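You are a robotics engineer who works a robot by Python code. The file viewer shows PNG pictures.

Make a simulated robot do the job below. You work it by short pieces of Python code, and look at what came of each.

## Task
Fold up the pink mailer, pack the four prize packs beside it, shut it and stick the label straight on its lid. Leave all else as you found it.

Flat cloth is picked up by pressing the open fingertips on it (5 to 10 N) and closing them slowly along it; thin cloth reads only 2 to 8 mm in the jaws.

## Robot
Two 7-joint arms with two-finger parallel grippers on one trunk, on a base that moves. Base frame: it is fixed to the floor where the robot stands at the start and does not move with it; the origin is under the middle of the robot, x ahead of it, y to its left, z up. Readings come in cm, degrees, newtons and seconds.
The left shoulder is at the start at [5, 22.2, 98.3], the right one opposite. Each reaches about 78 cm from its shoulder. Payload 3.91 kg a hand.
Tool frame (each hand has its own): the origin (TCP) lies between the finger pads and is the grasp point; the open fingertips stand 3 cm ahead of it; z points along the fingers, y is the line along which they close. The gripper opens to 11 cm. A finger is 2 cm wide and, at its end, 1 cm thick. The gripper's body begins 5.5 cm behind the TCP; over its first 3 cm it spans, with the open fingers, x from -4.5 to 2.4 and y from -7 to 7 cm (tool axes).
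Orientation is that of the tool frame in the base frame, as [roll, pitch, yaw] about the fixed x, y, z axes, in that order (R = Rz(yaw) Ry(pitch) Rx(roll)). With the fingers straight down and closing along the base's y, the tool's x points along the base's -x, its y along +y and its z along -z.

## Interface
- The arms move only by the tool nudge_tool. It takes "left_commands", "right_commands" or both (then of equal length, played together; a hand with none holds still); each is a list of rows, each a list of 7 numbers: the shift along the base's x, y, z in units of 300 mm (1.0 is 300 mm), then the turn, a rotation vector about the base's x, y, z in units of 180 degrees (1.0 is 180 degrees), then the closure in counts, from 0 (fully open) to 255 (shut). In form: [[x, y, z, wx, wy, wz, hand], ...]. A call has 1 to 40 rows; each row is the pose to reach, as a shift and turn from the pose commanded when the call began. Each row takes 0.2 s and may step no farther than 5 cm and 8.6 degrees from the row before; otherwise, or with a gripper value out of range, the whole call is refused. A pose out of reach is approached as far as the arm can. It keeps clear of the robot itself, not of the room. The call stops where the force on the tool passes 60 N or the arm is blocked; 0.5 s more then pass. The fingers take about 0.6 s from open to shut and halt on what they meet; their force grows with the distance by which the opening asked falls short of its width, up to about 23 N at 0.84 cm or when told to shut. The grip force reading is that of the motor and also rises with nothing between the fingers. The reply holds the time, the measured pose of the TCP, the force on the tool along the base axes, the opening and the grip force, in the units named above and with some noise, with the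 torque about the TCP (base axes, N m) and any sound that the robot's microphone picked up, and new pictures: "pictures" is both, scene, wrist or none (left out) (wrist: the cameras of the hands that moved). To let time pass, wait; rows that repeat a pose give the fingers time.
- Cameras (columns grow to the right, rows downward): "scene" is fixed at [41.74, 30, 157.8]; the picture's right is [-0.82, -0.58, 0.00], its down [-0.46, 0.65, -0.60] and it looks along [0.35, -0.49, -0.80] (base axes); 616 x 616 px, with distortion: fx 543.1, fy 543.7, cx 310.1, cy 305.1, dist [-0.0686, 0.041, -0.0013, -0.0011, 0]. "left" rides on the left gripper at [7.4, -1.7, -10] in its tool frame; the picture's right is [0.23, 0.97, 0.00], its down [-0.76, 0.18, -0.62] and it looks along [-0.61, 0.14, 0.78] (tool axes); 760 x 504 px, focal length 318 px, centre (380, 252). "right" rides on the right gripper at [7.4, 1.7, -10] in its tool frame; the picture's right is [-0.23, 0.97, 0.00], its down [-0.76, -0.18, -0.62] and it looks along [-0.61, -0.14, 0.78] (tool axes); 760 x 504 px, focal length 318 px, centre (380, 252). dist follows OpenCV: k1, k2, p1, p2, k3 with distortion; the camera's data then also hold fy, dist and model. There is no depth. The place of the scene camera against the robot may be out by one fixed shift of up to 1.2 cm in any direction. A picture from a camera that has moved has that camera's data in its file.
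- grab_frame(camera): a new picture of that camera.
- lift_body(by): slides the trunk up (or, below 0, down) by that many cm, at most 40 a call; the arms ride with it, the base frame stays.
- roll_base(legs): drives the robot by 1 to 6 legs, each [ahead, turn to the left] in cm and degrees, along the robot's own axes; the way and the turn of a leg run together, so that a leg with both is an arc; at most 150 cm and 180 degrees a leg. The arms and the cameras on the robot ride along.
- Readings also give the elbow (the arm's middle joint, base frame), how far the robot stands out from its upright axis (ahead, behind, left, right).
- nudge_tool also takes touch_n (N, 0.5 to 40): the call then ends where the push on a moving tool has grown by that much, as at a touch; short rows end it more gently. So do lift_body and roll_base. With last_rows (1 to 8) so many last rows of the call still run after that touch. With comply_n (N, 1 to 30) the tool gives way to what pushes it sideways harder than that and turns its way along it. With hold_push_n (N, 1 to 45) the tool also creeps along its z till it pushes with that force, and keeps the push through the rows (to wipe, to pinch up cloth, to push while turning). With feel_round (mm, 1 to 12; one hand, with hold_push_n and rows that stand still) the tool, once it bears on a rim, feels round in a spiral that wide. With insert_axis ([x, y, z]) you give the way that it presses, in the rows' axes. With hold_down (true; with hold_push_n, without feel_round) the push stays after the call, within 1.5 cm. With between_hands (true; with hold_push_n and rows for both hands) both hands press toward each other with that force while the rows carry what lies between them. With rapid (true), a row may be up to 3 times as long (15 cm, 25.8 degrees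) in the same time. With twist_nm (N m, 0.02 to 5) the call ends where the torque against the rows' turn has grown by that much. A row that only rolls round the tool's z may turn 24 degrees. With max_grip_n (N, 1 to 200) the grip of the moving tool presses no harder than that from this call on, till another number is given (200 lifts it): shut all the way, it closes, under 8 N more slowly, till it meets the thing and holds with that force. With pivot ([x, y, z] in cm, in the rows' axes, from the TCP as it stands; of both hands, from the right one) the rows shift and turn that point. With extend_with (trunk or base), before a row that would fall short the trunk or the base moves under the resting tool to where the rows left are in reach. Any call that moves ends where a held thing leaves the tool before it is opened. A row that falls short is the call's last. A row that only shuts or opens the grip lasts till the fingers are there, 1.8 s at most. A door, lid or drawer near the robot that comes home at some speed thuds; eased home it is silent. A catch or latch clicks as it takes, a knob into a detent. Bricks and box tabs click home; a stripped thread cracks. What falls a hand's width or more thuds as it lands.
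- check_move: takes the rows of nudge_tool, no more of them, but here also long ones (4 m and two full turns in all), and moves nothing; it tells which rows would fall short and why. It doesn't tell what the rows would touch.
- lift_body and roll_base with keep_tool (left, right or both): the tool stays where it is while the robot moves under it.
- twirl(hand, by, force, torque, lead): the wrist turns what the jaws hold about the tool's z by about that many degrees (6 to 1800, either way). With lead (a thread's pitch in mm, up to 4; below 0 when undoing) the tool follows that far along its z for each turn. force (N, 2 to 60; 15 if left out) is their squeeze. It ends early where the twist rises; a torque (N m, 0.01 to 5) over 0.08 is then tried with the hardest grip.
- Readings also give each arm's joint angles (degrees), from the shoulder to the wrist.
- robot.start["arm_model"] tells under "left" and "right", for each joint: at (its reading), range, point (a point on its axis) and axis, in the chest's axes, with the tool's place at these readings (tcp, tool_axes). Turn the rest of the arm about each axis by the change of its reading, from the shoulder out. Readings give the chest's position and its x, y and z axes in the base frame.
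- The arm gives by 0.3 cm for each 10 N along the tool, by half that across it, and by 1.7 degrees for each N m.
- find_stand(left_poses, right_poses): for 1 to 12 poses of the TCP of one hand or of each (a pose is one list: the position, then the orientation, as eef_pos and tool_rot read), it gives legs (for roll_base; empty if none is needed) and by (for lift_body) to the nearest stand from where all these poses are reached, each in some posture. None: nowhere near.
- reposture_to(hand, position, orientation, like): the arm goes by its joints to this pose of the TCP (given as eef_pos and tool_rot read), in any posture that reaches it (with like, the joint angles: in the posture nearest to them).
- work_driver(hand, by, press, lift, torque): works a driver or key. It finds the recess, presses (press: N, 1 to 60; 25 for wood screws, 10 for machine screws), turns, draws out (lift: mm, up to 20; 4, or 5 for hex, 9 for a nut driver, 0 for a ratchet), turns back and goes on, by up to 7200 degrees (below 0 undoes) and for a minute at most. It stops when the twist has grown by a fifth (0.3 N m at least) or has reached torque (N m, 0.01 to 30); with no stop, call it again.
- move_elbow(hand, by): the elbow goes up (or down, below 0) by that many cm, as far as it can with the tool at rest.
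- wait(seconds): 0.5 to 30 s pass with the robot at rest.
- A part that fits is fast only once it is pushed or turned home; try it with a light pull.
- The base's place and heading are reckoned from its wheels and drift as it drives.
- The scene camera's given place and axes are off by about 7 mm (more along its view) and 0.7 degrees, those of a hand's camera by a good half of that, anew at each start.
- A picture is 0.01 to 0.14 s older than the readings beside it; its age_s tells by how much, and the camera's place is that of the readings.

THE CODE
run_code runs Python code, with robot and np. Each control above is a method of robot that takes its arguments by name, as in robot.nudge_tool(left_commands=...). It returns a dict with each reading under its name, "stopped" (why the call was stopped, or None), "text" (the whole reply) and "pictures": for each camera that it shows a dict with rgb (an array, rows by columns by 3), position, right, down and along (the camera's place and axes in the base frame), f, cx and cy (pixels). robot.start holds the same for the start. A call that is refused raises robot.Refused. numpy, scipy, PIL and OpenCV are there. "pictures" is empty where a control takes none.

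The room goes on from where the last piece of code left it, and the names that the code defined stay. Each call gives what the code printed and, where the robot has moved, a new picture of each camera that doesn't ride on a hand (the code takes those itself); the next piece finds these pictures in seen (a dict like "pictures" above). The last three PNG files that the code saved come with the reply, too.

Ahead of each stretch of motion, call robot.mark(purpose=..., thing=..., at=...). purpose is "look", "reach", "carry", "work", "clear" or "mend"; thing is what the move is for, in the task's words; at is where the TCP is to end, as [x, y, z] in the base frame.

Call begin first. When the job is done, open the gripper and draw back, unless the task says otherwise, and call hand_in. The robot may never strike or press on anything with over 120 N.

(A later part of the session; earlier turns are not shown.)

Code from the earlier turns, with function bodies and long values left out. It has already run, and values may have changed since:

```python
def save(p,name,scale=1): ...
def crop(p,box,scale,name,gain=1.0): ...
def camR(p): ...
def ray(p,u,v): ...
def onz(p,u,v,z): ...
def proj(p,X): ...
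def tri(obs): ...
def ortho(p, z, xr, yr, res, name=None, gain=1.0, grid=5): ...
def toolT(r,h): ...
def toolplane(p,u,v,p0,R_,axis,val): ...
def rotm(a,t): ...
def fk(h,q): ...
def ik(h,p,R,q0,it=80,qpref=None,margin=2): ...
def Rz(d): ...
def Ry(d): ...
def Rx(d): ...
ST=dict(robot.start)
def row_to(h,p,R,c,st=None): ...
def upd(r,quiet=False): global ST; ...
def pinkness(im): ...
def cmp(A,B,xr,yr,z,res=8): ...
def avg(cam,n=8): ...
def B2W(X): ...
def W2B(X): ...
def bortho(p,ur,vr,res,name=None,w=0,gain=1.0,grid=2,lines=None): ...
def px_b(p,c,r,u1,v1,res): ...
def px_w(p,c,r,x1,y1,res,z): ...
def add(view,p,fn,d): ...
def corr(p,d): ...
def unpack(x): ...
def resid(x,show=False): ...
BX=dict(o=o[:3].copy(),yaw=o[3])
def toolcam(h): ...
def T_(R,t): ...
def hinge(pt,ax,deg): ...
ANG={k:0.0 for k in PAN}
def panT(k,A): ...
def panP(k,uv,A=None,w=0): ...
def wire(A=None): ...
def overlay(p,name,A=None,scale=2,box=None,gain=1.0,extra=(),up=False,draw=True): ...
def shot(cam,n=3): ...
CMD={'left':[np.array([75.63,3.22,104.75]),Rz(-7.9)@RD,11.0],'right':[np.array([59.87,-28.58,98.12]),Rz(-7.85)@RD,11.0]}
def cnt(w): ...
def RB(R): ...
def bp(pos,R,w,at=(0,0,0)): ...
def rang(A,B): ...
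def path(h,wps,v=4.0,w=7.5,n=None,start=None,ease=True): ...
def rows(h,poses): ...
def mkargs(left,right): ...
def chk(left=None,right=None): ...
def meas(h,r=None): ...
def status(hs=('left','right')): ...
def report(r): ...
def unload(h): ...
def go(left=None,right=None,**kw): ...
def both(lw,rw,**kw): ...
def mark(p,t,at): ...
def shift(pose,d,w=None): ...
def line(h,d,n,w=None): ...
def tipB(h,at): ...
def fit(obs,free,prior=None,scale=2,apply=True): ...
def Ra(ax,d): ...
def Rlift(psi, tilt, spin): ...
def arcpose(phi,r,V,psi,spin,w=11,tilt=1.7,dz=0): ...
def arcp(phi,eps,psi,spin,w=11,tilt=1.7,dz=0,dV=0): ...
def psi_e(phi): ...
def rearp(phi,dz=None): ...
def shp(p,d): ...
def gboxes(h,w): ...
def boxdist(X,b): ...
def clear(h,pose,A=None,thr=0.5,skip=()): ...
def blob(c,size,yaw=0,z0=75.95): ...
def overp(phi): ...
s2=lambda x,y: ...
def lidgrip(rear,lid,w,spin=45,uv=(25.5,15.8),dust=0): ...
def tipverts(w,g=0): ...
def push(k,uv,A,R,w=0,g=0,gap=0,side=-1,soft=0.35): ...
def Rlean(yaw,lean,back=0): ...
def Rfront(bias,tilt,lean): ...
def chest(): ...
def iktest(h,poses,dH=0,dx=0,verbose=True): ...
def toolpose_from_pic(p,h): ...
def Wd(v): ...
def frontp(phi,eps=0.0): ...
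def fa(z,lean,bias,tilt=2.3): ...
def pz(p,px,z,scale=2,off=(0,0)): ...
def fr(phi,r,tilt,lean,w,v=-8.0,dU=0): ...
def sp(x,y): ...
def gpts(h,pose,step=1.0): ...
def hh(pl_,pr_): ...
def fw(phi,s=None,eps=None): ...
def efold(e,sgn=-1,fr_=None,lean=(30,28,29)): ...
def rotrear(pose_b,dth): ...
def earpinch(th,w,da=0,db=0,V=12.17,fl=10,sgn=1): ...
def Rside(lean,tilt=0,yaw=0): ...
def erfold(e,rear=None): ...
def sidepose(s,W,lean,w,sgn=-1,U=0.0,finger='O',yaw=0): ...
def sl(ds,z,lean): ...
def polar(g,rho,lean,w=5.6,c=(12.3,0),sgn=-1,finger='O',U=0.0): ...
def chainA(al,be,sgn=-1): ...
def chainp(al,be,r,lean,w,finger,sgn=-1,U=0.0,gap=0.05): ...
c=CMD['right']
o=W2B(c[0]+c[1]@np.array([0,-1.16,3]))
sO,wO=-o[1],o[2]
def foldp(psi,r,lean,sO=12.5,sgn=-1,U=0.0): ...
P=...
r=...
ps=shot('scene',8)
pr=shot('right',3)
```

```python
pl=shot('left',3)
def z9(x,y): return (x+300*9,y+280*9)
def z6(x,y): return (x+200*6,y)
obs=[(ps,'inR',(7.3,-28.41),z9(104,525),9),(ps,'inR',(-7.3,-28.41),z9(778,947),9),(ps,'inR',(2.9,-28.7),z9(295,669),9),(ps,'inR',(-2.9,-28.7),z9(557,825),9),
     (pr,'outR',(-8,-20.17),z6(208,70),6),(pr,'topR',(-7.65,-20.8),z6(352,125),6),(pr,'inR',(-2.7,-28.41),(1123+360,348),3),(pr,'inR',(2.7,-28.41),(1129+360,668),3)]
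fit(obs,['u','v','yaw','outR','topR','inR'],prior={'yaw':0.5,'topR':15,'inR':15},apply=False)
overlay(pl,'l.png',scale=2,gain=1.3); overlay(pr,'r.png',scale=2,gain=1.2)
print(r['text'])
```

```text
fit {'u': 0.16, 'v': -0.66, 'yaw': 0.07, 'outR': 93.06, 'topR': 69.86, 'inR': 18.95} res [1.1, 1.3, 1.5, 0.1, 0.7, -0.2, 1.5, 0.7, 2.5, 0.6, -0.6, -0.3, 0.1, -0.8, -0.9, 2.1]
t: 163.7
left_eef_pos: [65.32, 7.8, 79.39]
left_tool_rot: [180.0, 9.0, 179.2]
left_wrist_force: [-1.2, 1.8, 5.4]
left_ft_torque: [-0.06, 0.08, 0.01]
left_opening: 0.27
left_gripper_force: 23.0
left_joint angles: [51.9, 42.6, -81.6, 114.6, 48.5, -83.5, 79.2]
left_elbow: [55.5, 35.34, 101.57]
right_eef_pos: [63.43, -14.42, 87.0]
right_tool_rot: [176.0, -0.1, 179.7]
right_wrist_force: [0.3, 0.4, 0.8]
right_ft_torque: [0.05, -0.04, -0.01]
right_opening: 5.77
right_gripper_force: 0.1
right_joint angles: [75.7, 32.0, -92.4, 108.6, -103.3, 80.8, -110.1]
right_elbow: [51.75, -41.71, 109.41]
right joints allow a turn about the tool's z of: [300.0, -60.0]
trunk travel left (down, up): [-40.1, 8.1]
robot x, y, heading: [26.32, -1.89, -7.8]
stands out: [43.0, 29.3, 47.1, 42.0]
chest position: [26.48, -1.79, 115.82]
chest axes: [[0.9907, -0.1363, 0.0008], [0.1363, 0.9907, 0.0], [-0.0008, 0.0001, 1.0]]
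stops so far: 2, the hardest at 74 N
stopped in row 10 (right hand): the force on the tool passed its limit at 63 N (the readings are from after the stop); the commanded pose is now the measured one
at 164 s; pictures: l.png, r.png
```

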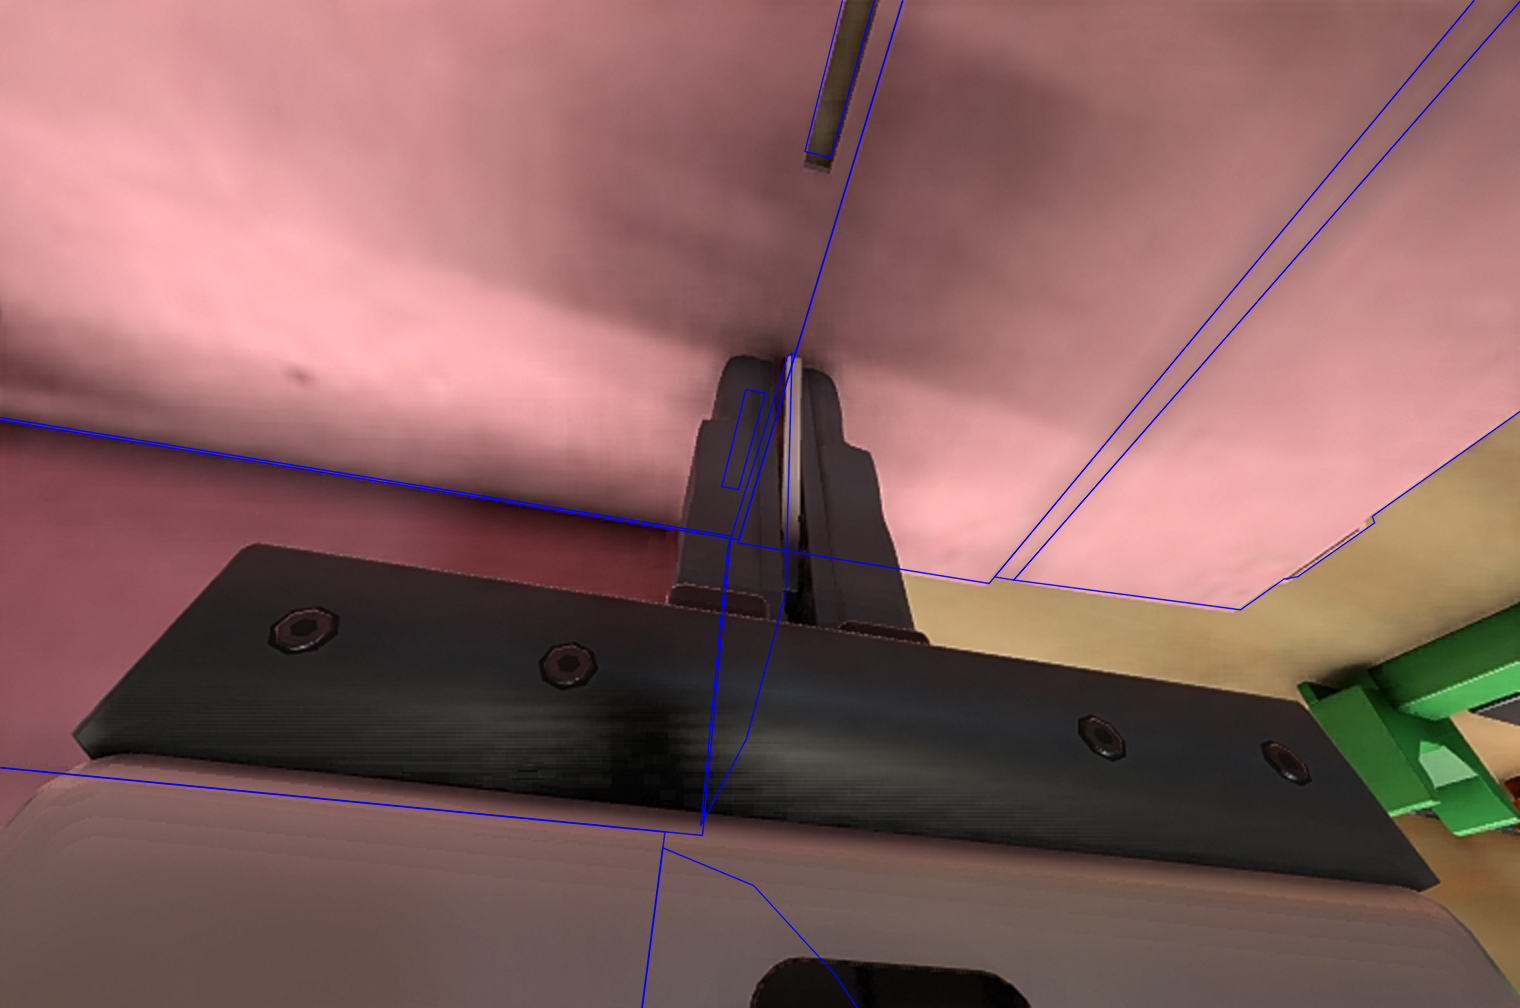

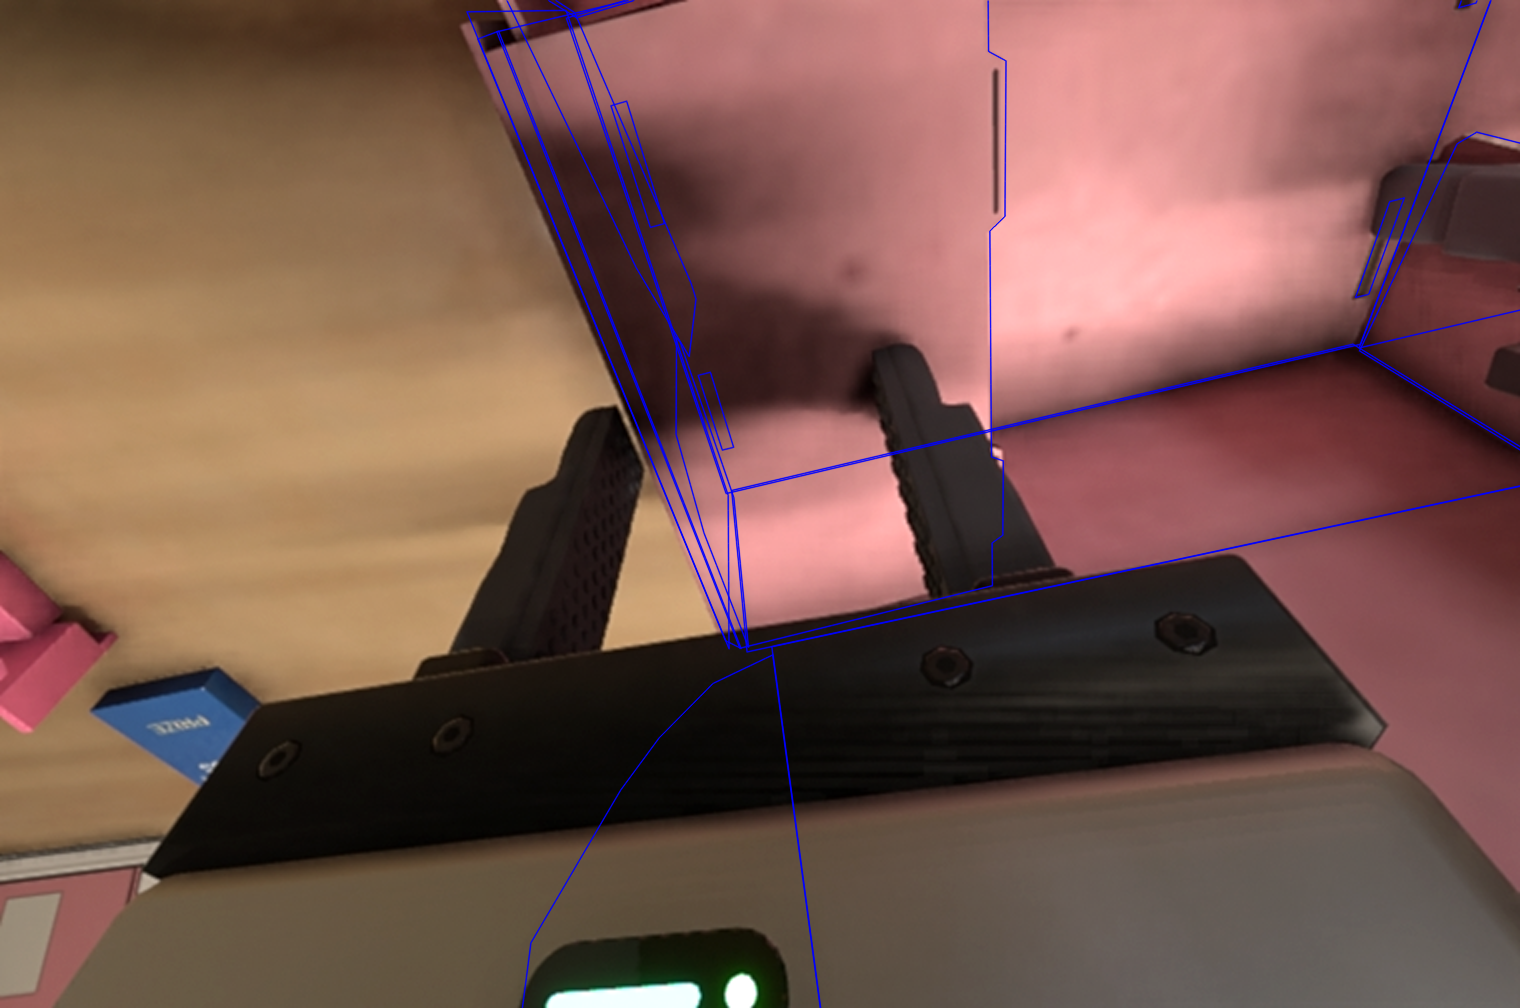

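```python
BX['o']=BX['o']+Rz(BX['yaw'])@np.array([0.22,0,0])
c=tuple(CMD['left']); r=go(left=[c]*2,hold_push_n=12,insert_axis=[0,0,-1],hold_down=True)
c=tuple(CMD['right'])
P=[shift(c,[0,0,-z]) for z in (0.3,0.6,0.9,1.2,1.5,1.8,2.1)]
r=go(right=P,touch_n=6)
w=ST['right_opening']; print('O',tipB('right',(0,-w/2,3)).round(2),'I',tipB('right',(0,w/2,3)).round(2))
pr=shot('right',2); overlay(pr,'r.png',scale=3,gain=1.3,box=(160,0,600,340),draw=False)
ps=shot('scene',4); overlay(ps,'s.png',scale=9,box=(300,280,440,420),gain=1.5,draw=False)
```

```text
t 164.6 stopped: None | chest [26.32, -1.91, 115.99] | ["left joints allow a turn about the tool's z of: [280.0, -150.0]", 'stops so far: 2, the hardest at 74 N']
left B [ 1.8  12.19  3.3 ] err [-0.05  0.04  0.39] [ 0.   1.  -0.3] F [-1.6  2.4 13. ] T [0.1  0.13 0.03] open 0.27 22.7 q [52, 43, -82, 114, 48, -83, 79]
right B [ -0.06 -10.13  10.99] err [-0.04 -0.09  0.07] [ 0.6 -0.3  0. ] F [ 0.  -0.1  1.2] T [ 0.03 -0.03 -0.04] open 5.77 0.1 q [75, 32, -92, 109, -104, 80, -110]
t 166.4 stopped: None | chest [26.32, -1.91, 115.97] | ["right joints allow a turn about the tool's z of: [300.0, -60.0]", 'stops so far: 2, the hardest at 74 N']
left B [ 1.8  12.19  3.3 ] err [-0.05  0.04  0.39] [ 0.   0.9 -0.3] F [-2.3  1.5 12.8] T [ 0.06  0.13 -0.01] open 0.27 23.0 q [52, 43, -82, 114, 48, -83, 79]
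right B [  0.04 -10.19   8.9 ] err [ 0.05 -0.15  0.08] [ 0.7 -0.2 -0. ] F [-0.2  0.2  2.9] T [ 0.06  0.01 -0.01] open 5.56 0.5 q [73, 32, -94, 107, -106, 78, -111]
O [  0.04 -12.71   5.68] I [ 0.05 -7.17  6.14]
at 166 s; pictures: scene, r.png, s.png
```

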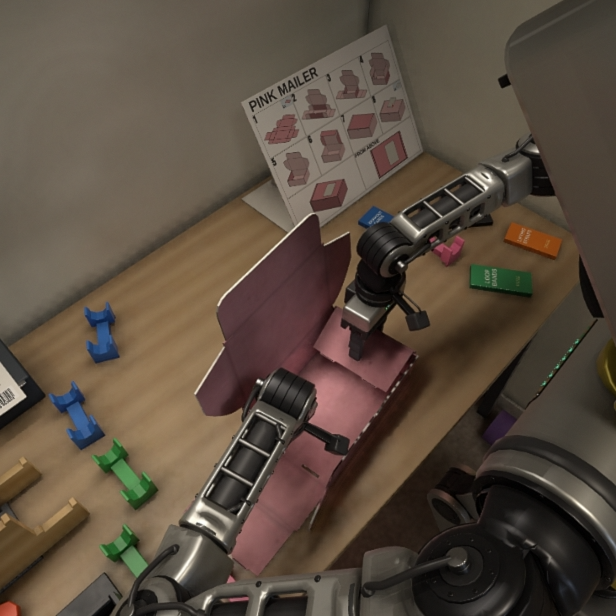

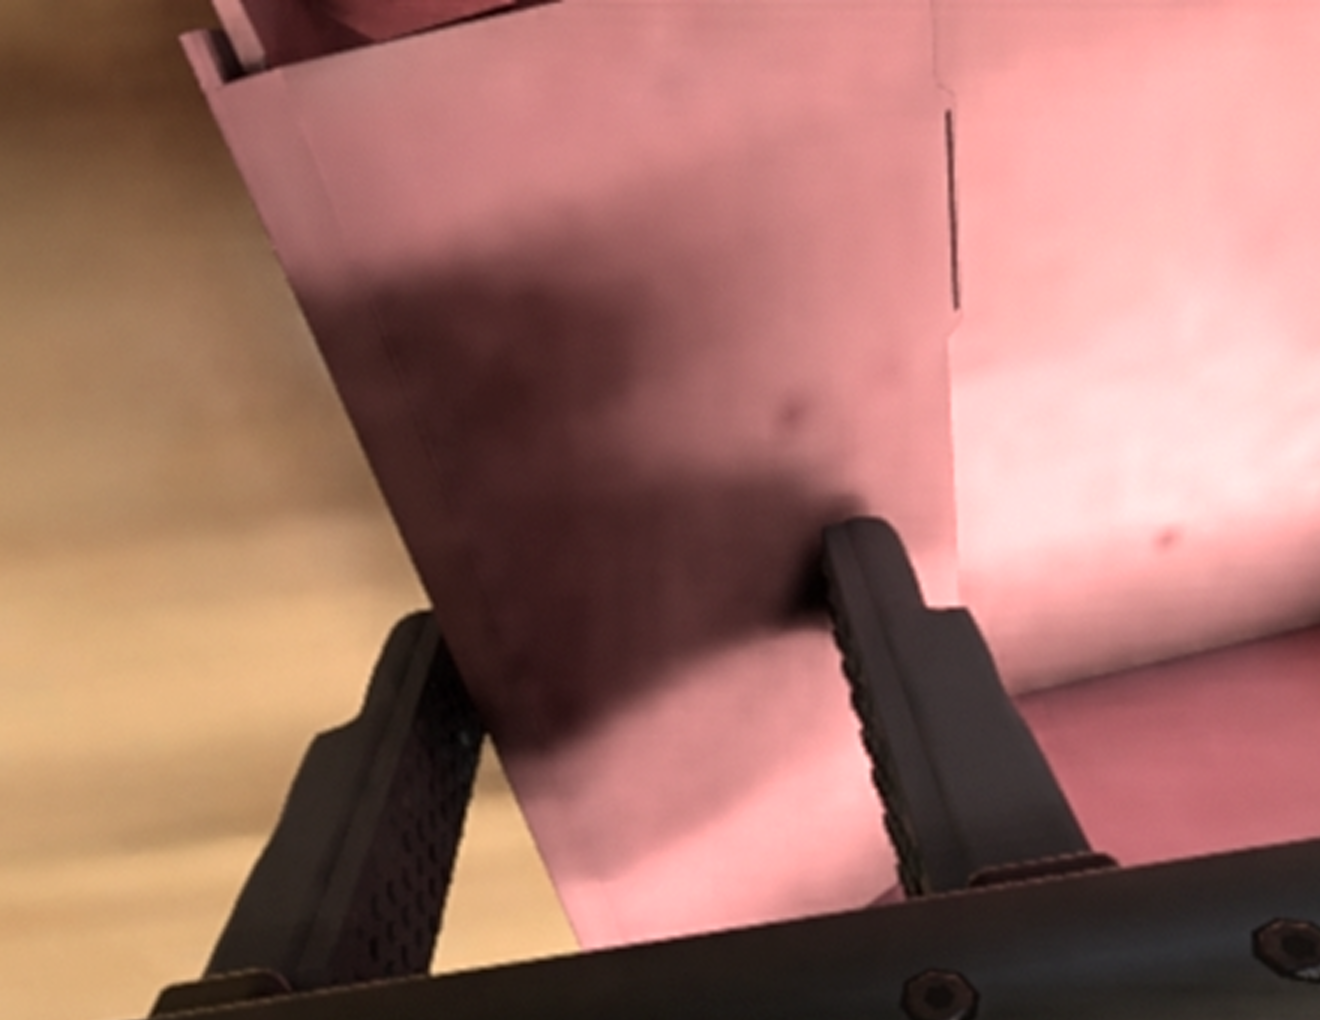

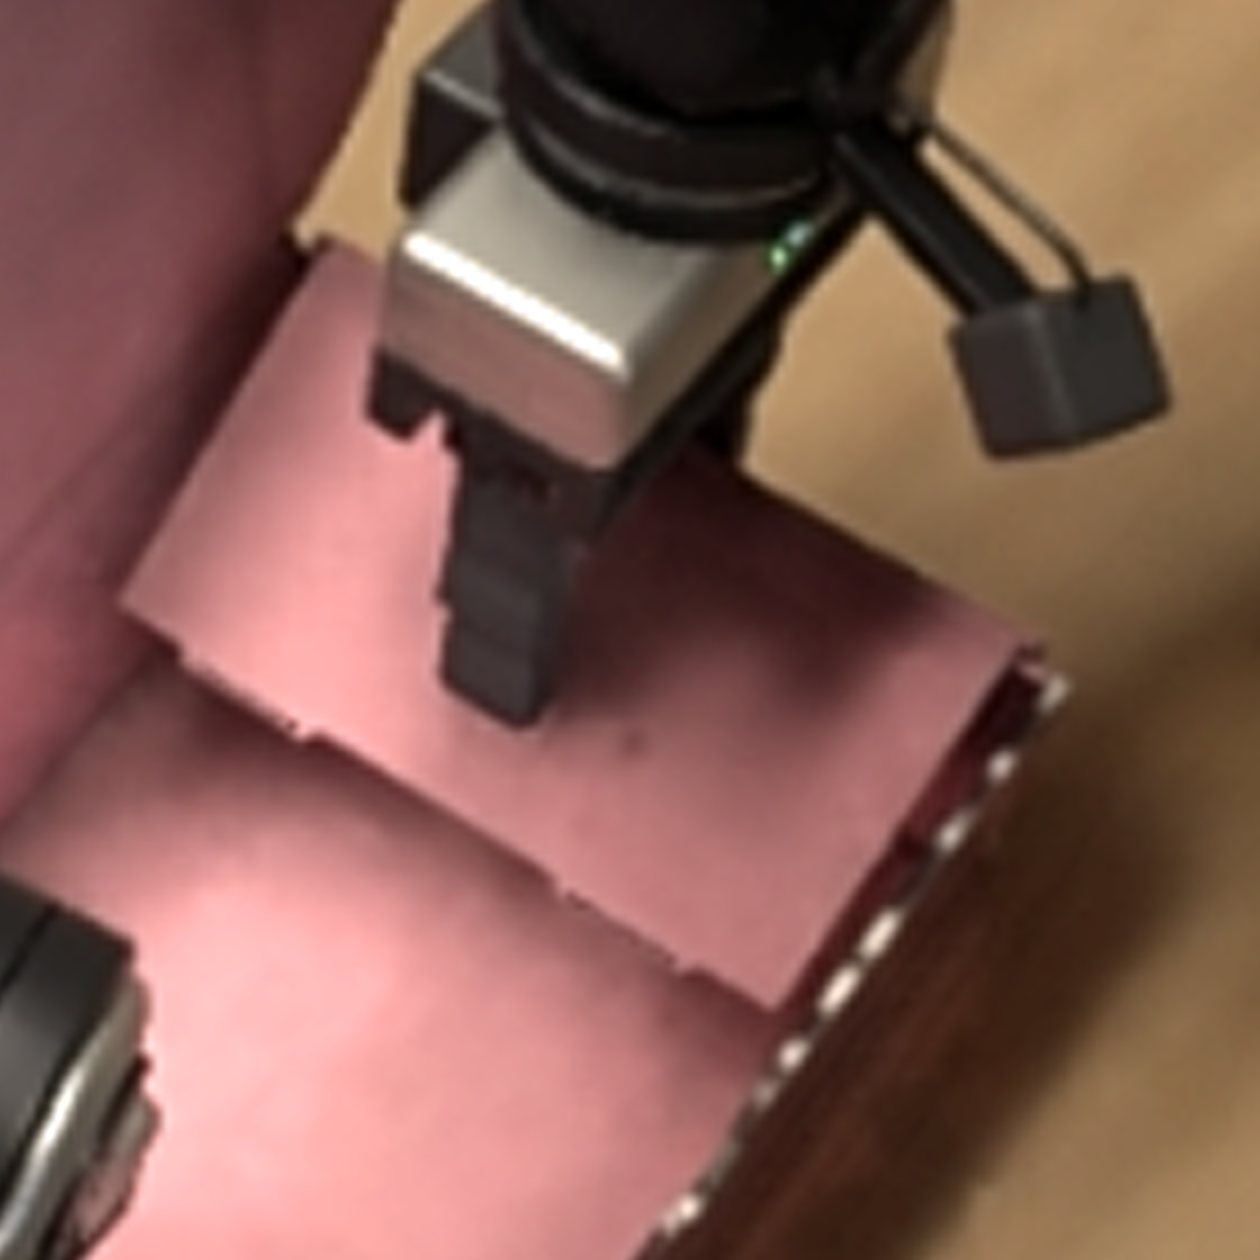

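```python
P=[foldp(p_,r_,l,sO=12.7) for p_,r_,l in ((117,4.8,4),(126,4.8,3),(135,4.8,2.5),(144,4.8,2),(153,4.8,1.5),(162,4.8,1))]
for q in P: print(W2B(q[0]+q[1]@np.array([0,-q[2]/2,3])).round(2),W2B(q[0]+q[1]@np.array([0,q[2]/2,3])).round(2),round(q[2],2))
r=go(right=P,touch_n=7,max_grip_n=12)
w=ST['right_opening']; print('O',tipB('right',(0,-w/2,3)).round(2),'I',tipB('right',(0,w/2,3)).round(2))
ANG.update(chainA(89,163))
pr=shot('right',2); overlay(pr,'r.png',scale=3,gain=1.3,box=(160,0,600,340))
ps=shot('scene',4); overlay(ps,'s.png',scale=9,box=(300,280,440,420),gain=1.5,draw=False)
```

```text
[ -0.   -12.7    5.32] [ 0.   -7.32  5.69] 5.4
[  0.   -12.7    4.77] [ 0.   -7.69  5.04] 5.02
[ -0.   -12.7    4.25] [-0.   -8.16  4.45] 4.55
[  0.  -12.7   3.8] [ 0.   -8.71  3.94] 3.99
[ -0.   -12.7    3.43] [-0.   -9.34  3.52] 3.36
[ -0.   -12.7    3.16] [ -0.   -10.03   3.21] 2.68
t 168.2 stopped: None | chest [26.34, -1.9, 115.97] | ["right joints allow a turn about the tool's z of: [310.0, -60.0]", 'stops so far: 2, the hardest at 74 N']
left B [ 1.81 12.17  3.3 ] err [-0.04  0.02  0.39] [ 0.   0.9 -0.3] F [-2.8  1.3 11.8] T [0.18 0.18 0.02] open 0.27 22.6 q [52, 43, -82, 114, 48, -83, 79]
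right B [ -0.05 -11.49   6.15] err [-0.05 -0.07 -0.03] [ 0.7 -0.  -0.1] F [0.7 0.7 2.3] T [ 0.06 -0.02 -0.05] open 2.78 0.5 q [72, 32, -96, 105, -109, 77, -112]
O [ -0.05 -12.79   3.11] I [ -0.05 -10.01   3.19]
at 168 s; pictures: scene, r.png, s.png
```

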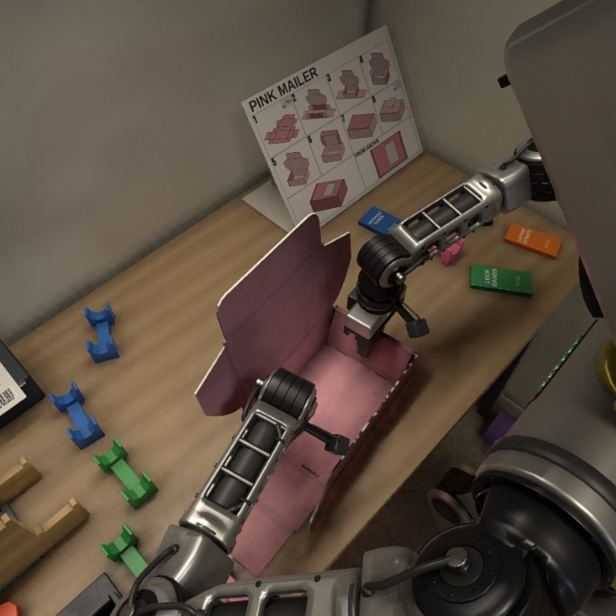

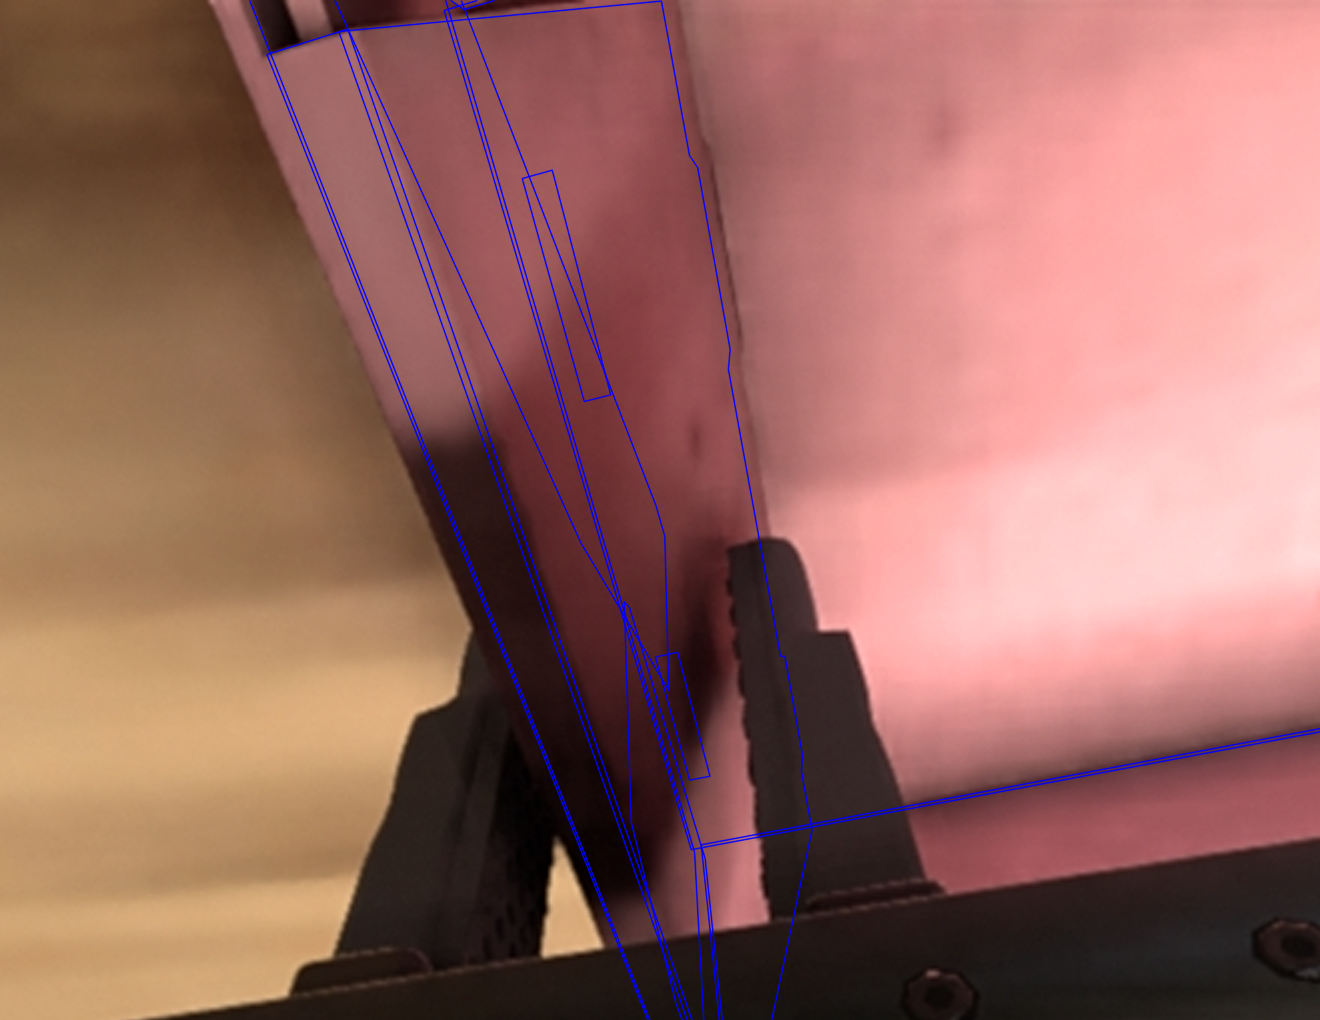

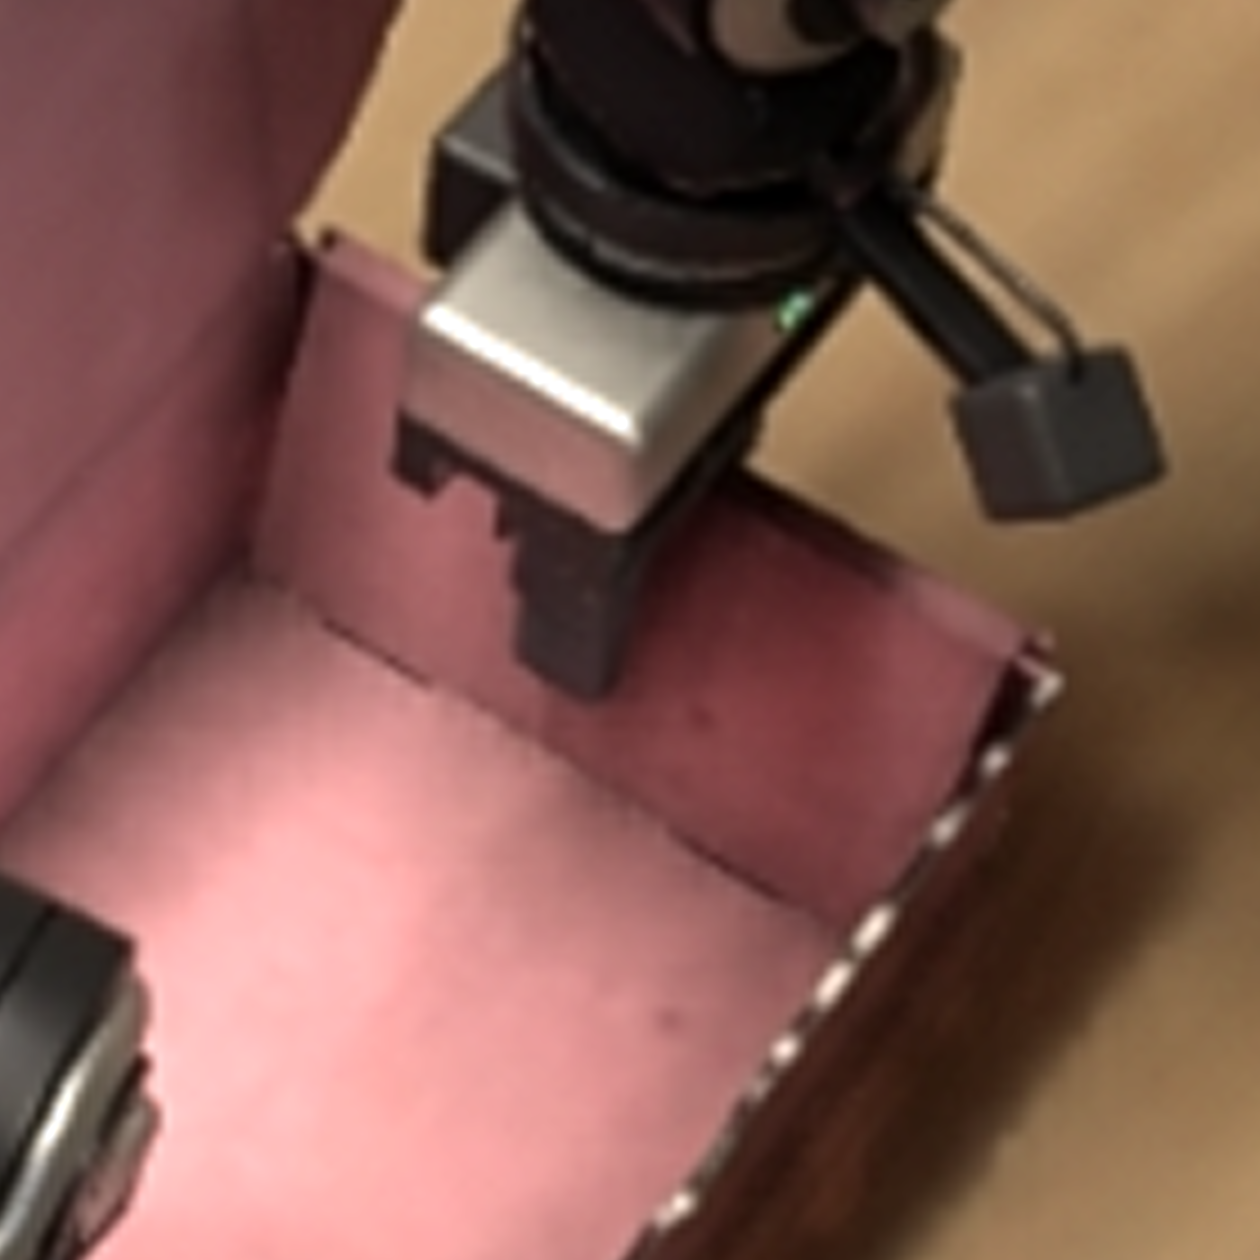

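```python
def pinchp(w,sc,W=3.15,lean=0,sgn=-1,U=0.0): return bp([U,sgn*sc,W],Rside(-sgn*lean),w,at=(0,0,3))
P=[pinchp(2.2,11.6,lean=0.4),pinchp(1.7,11.83,lean=0),pinchp(1.25,11.98,lean=-0.3),pinchp(0.0,11.98,lean=-0.3),pinchp(0.0,11.98,lean=-0.3)]
r=go(right=P,touch_n=15,max_grip_n=15); print(r['text'].split('\n')[-4:])
ANG.update(chainA(90,180))
pr=shot('right',2); overlay(pr,'r.png',scale=3,gain=1.3,box=(160,0,600,340),draw=False)
ps=shot('scene',4); overlay(ps,'s.png',scale=9,box=(300,280,440,420),gain=1.5,draw=False)
```

```text
t 169.4 stopped: None | chest [26.34, -1.89, 115.98] | ["right joints allow a turn about the tool's z of: [310.0, -60.0]", 'stops so far: 2, the hardest at 74 N']
left B [ 1.8  11.78  3.35] err [-0.06 -0.37  0.44] [-0.2  0.8 -0.5] F [-0.6 -3.4 12.2] T [ 0.14  0.17 -0.01] open 0.27 22.8 q [52, 42, -82, 114, 48, -83, 79]
right B [ -0.09 -11.6    6.05] err [-0.09  0.37 -0.1 ] [ 1.6 -0.1  0.2] F [0.6 8.3 0.6] T [ 0.44  0.08 -0.06] open 2.26 13.3 q [72, 32, -96, 105, -109, 78, -112]
['stands out: [43.1, 29.3, 47.0, 42.2]', 'chest position: [26.34, -1.89, 115.98]', 'chest axes: [[0.9906, -0.1365, 0.0009], [0.1365, 0.9906, -0.0001], [-0.0009, 0.0002, 1.0]]', 'stops so far: 2, the hardest at 74 N']
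at 169 s; pictures: scene, r.png, s.png
```

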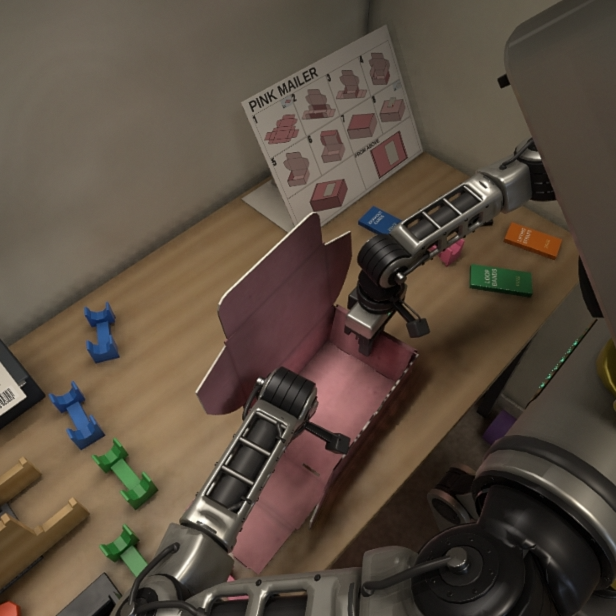

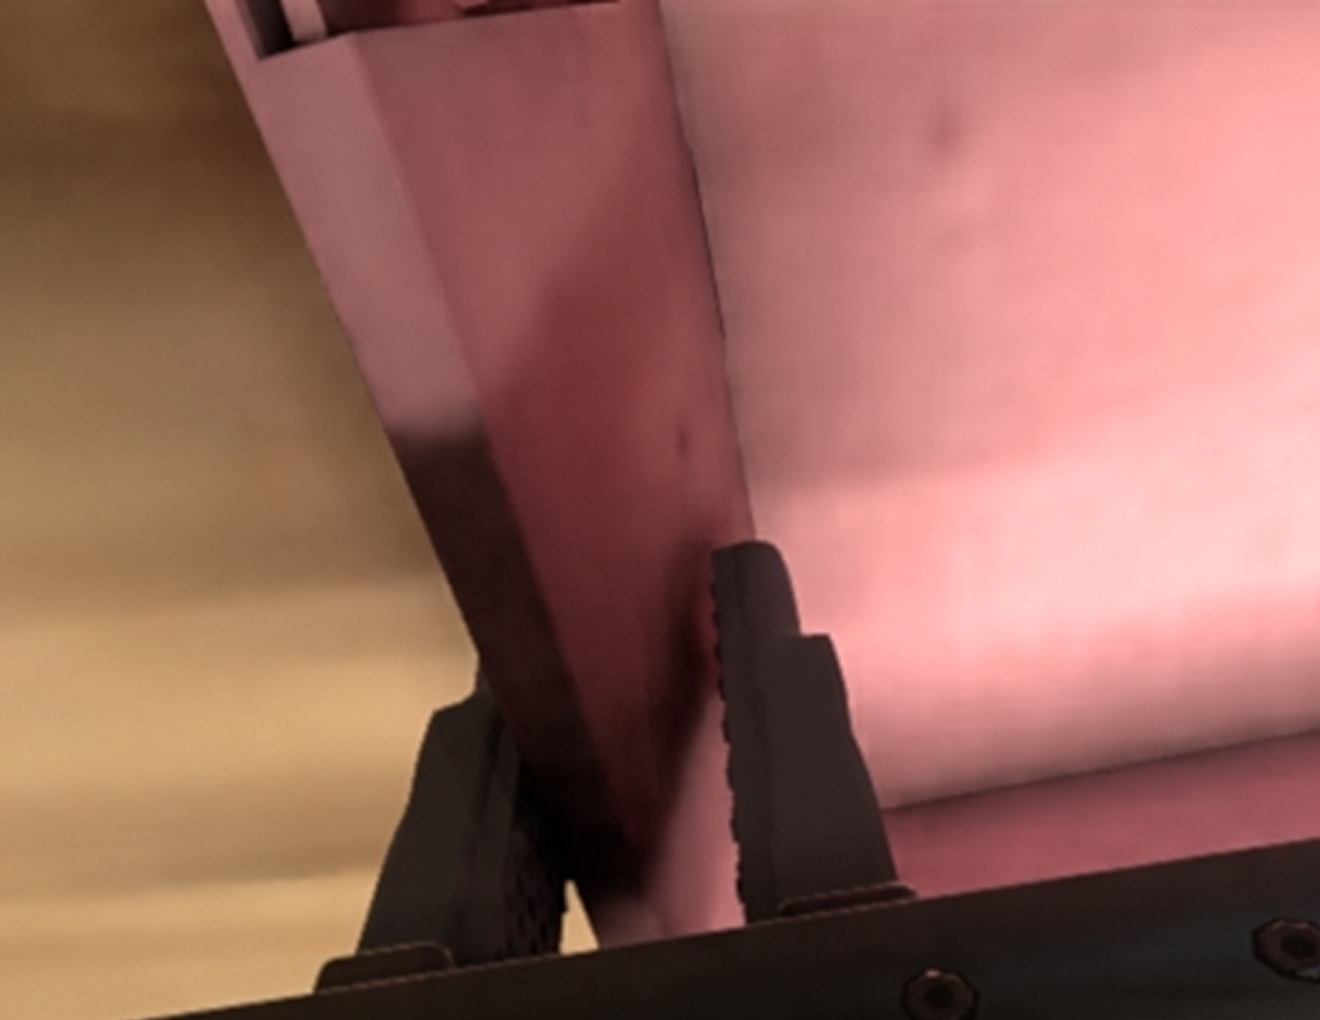

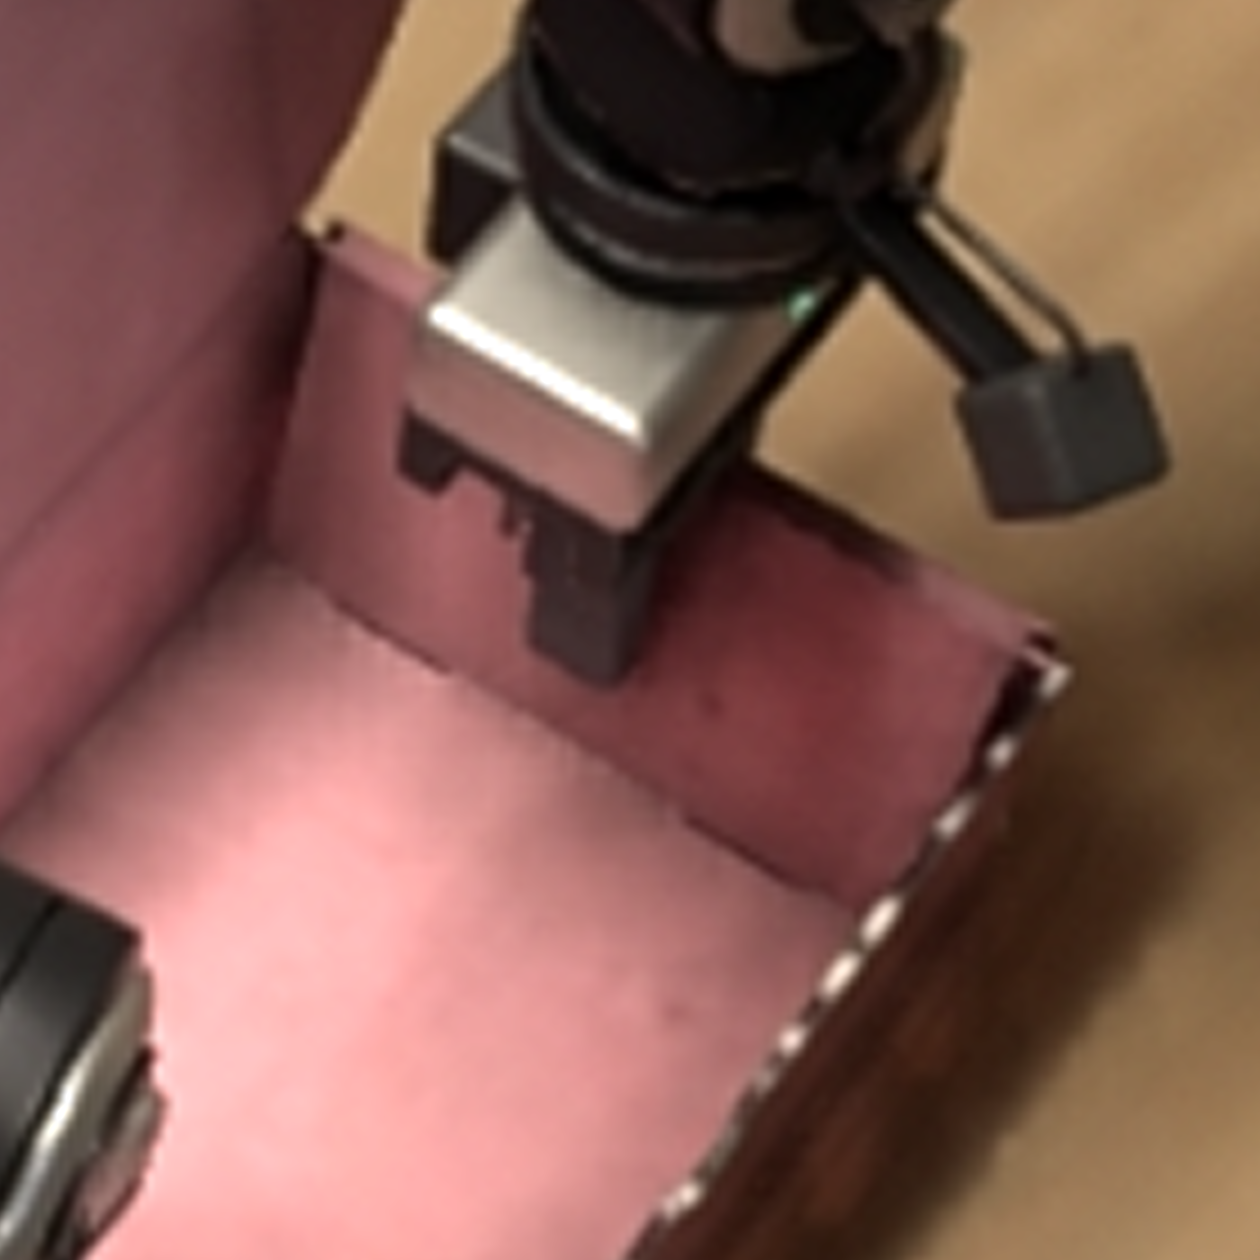

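```python
P=[pinchp(3.0,11.55,W=3.1,lean=0),pinchp(3.5,11.42,W=2.1,lean=0),pinchp(3.8,11.3,W=1.2,lean=0),pinchp(3.8,11.3,W=0.9,lean=0)]
r=go(right=P,touch_n=12)
w=ST['right_opening']; print('O',tipB('right',(0,-w/2,3)).round(2),'I',tipB('right',(0,w/2,3)).round(2))
ANG.update(outR=90,topR=100,inR=63)
pr=shot('right',2); overlay(pr,'r.png',scale=2,gain=1.3)
pl=shot('left',2); overlay(pl,'l.png',scale=2,gain=1.3)
ps=shot('scene',4); overlay(ps,'s.png',scale=9,box=(300,280,440,420),gain=1.5)
```

```text
t 171.2 stopped: None | chest [26.34, -1.94, 115.97] | ["right joints allow a turn about the tool's z of: [320.0, -60.0]", 'stops so far: 2, the hardest at 74 N']
left B [ 1.8  11.77  3.35] err [-0.06 -0.38  0.44] [-0.2  0.8 -0.5] F [-1.6 -2.8 12.9] T [0.12 0.17 0.01] open 0.27 22.8 q [52, 42, -82, 114, 48, -83, 79]
right B [ -0.14 -11.37   3.77] err [-0.07 -0.03 -0.06] [ 0.3 -0.2 -0.1] F [0.2 0.5 0.7] T [ 0.05  0.   -0.01] open 3.79 0.4 q [70, 30, -98, 102, -112, 76, -111]
O [ -0.13 -13.25   0.76] I [-0.13 -9.46  0.78]
at 171 s; pictures: scene, r.png, l.png, s.png
```

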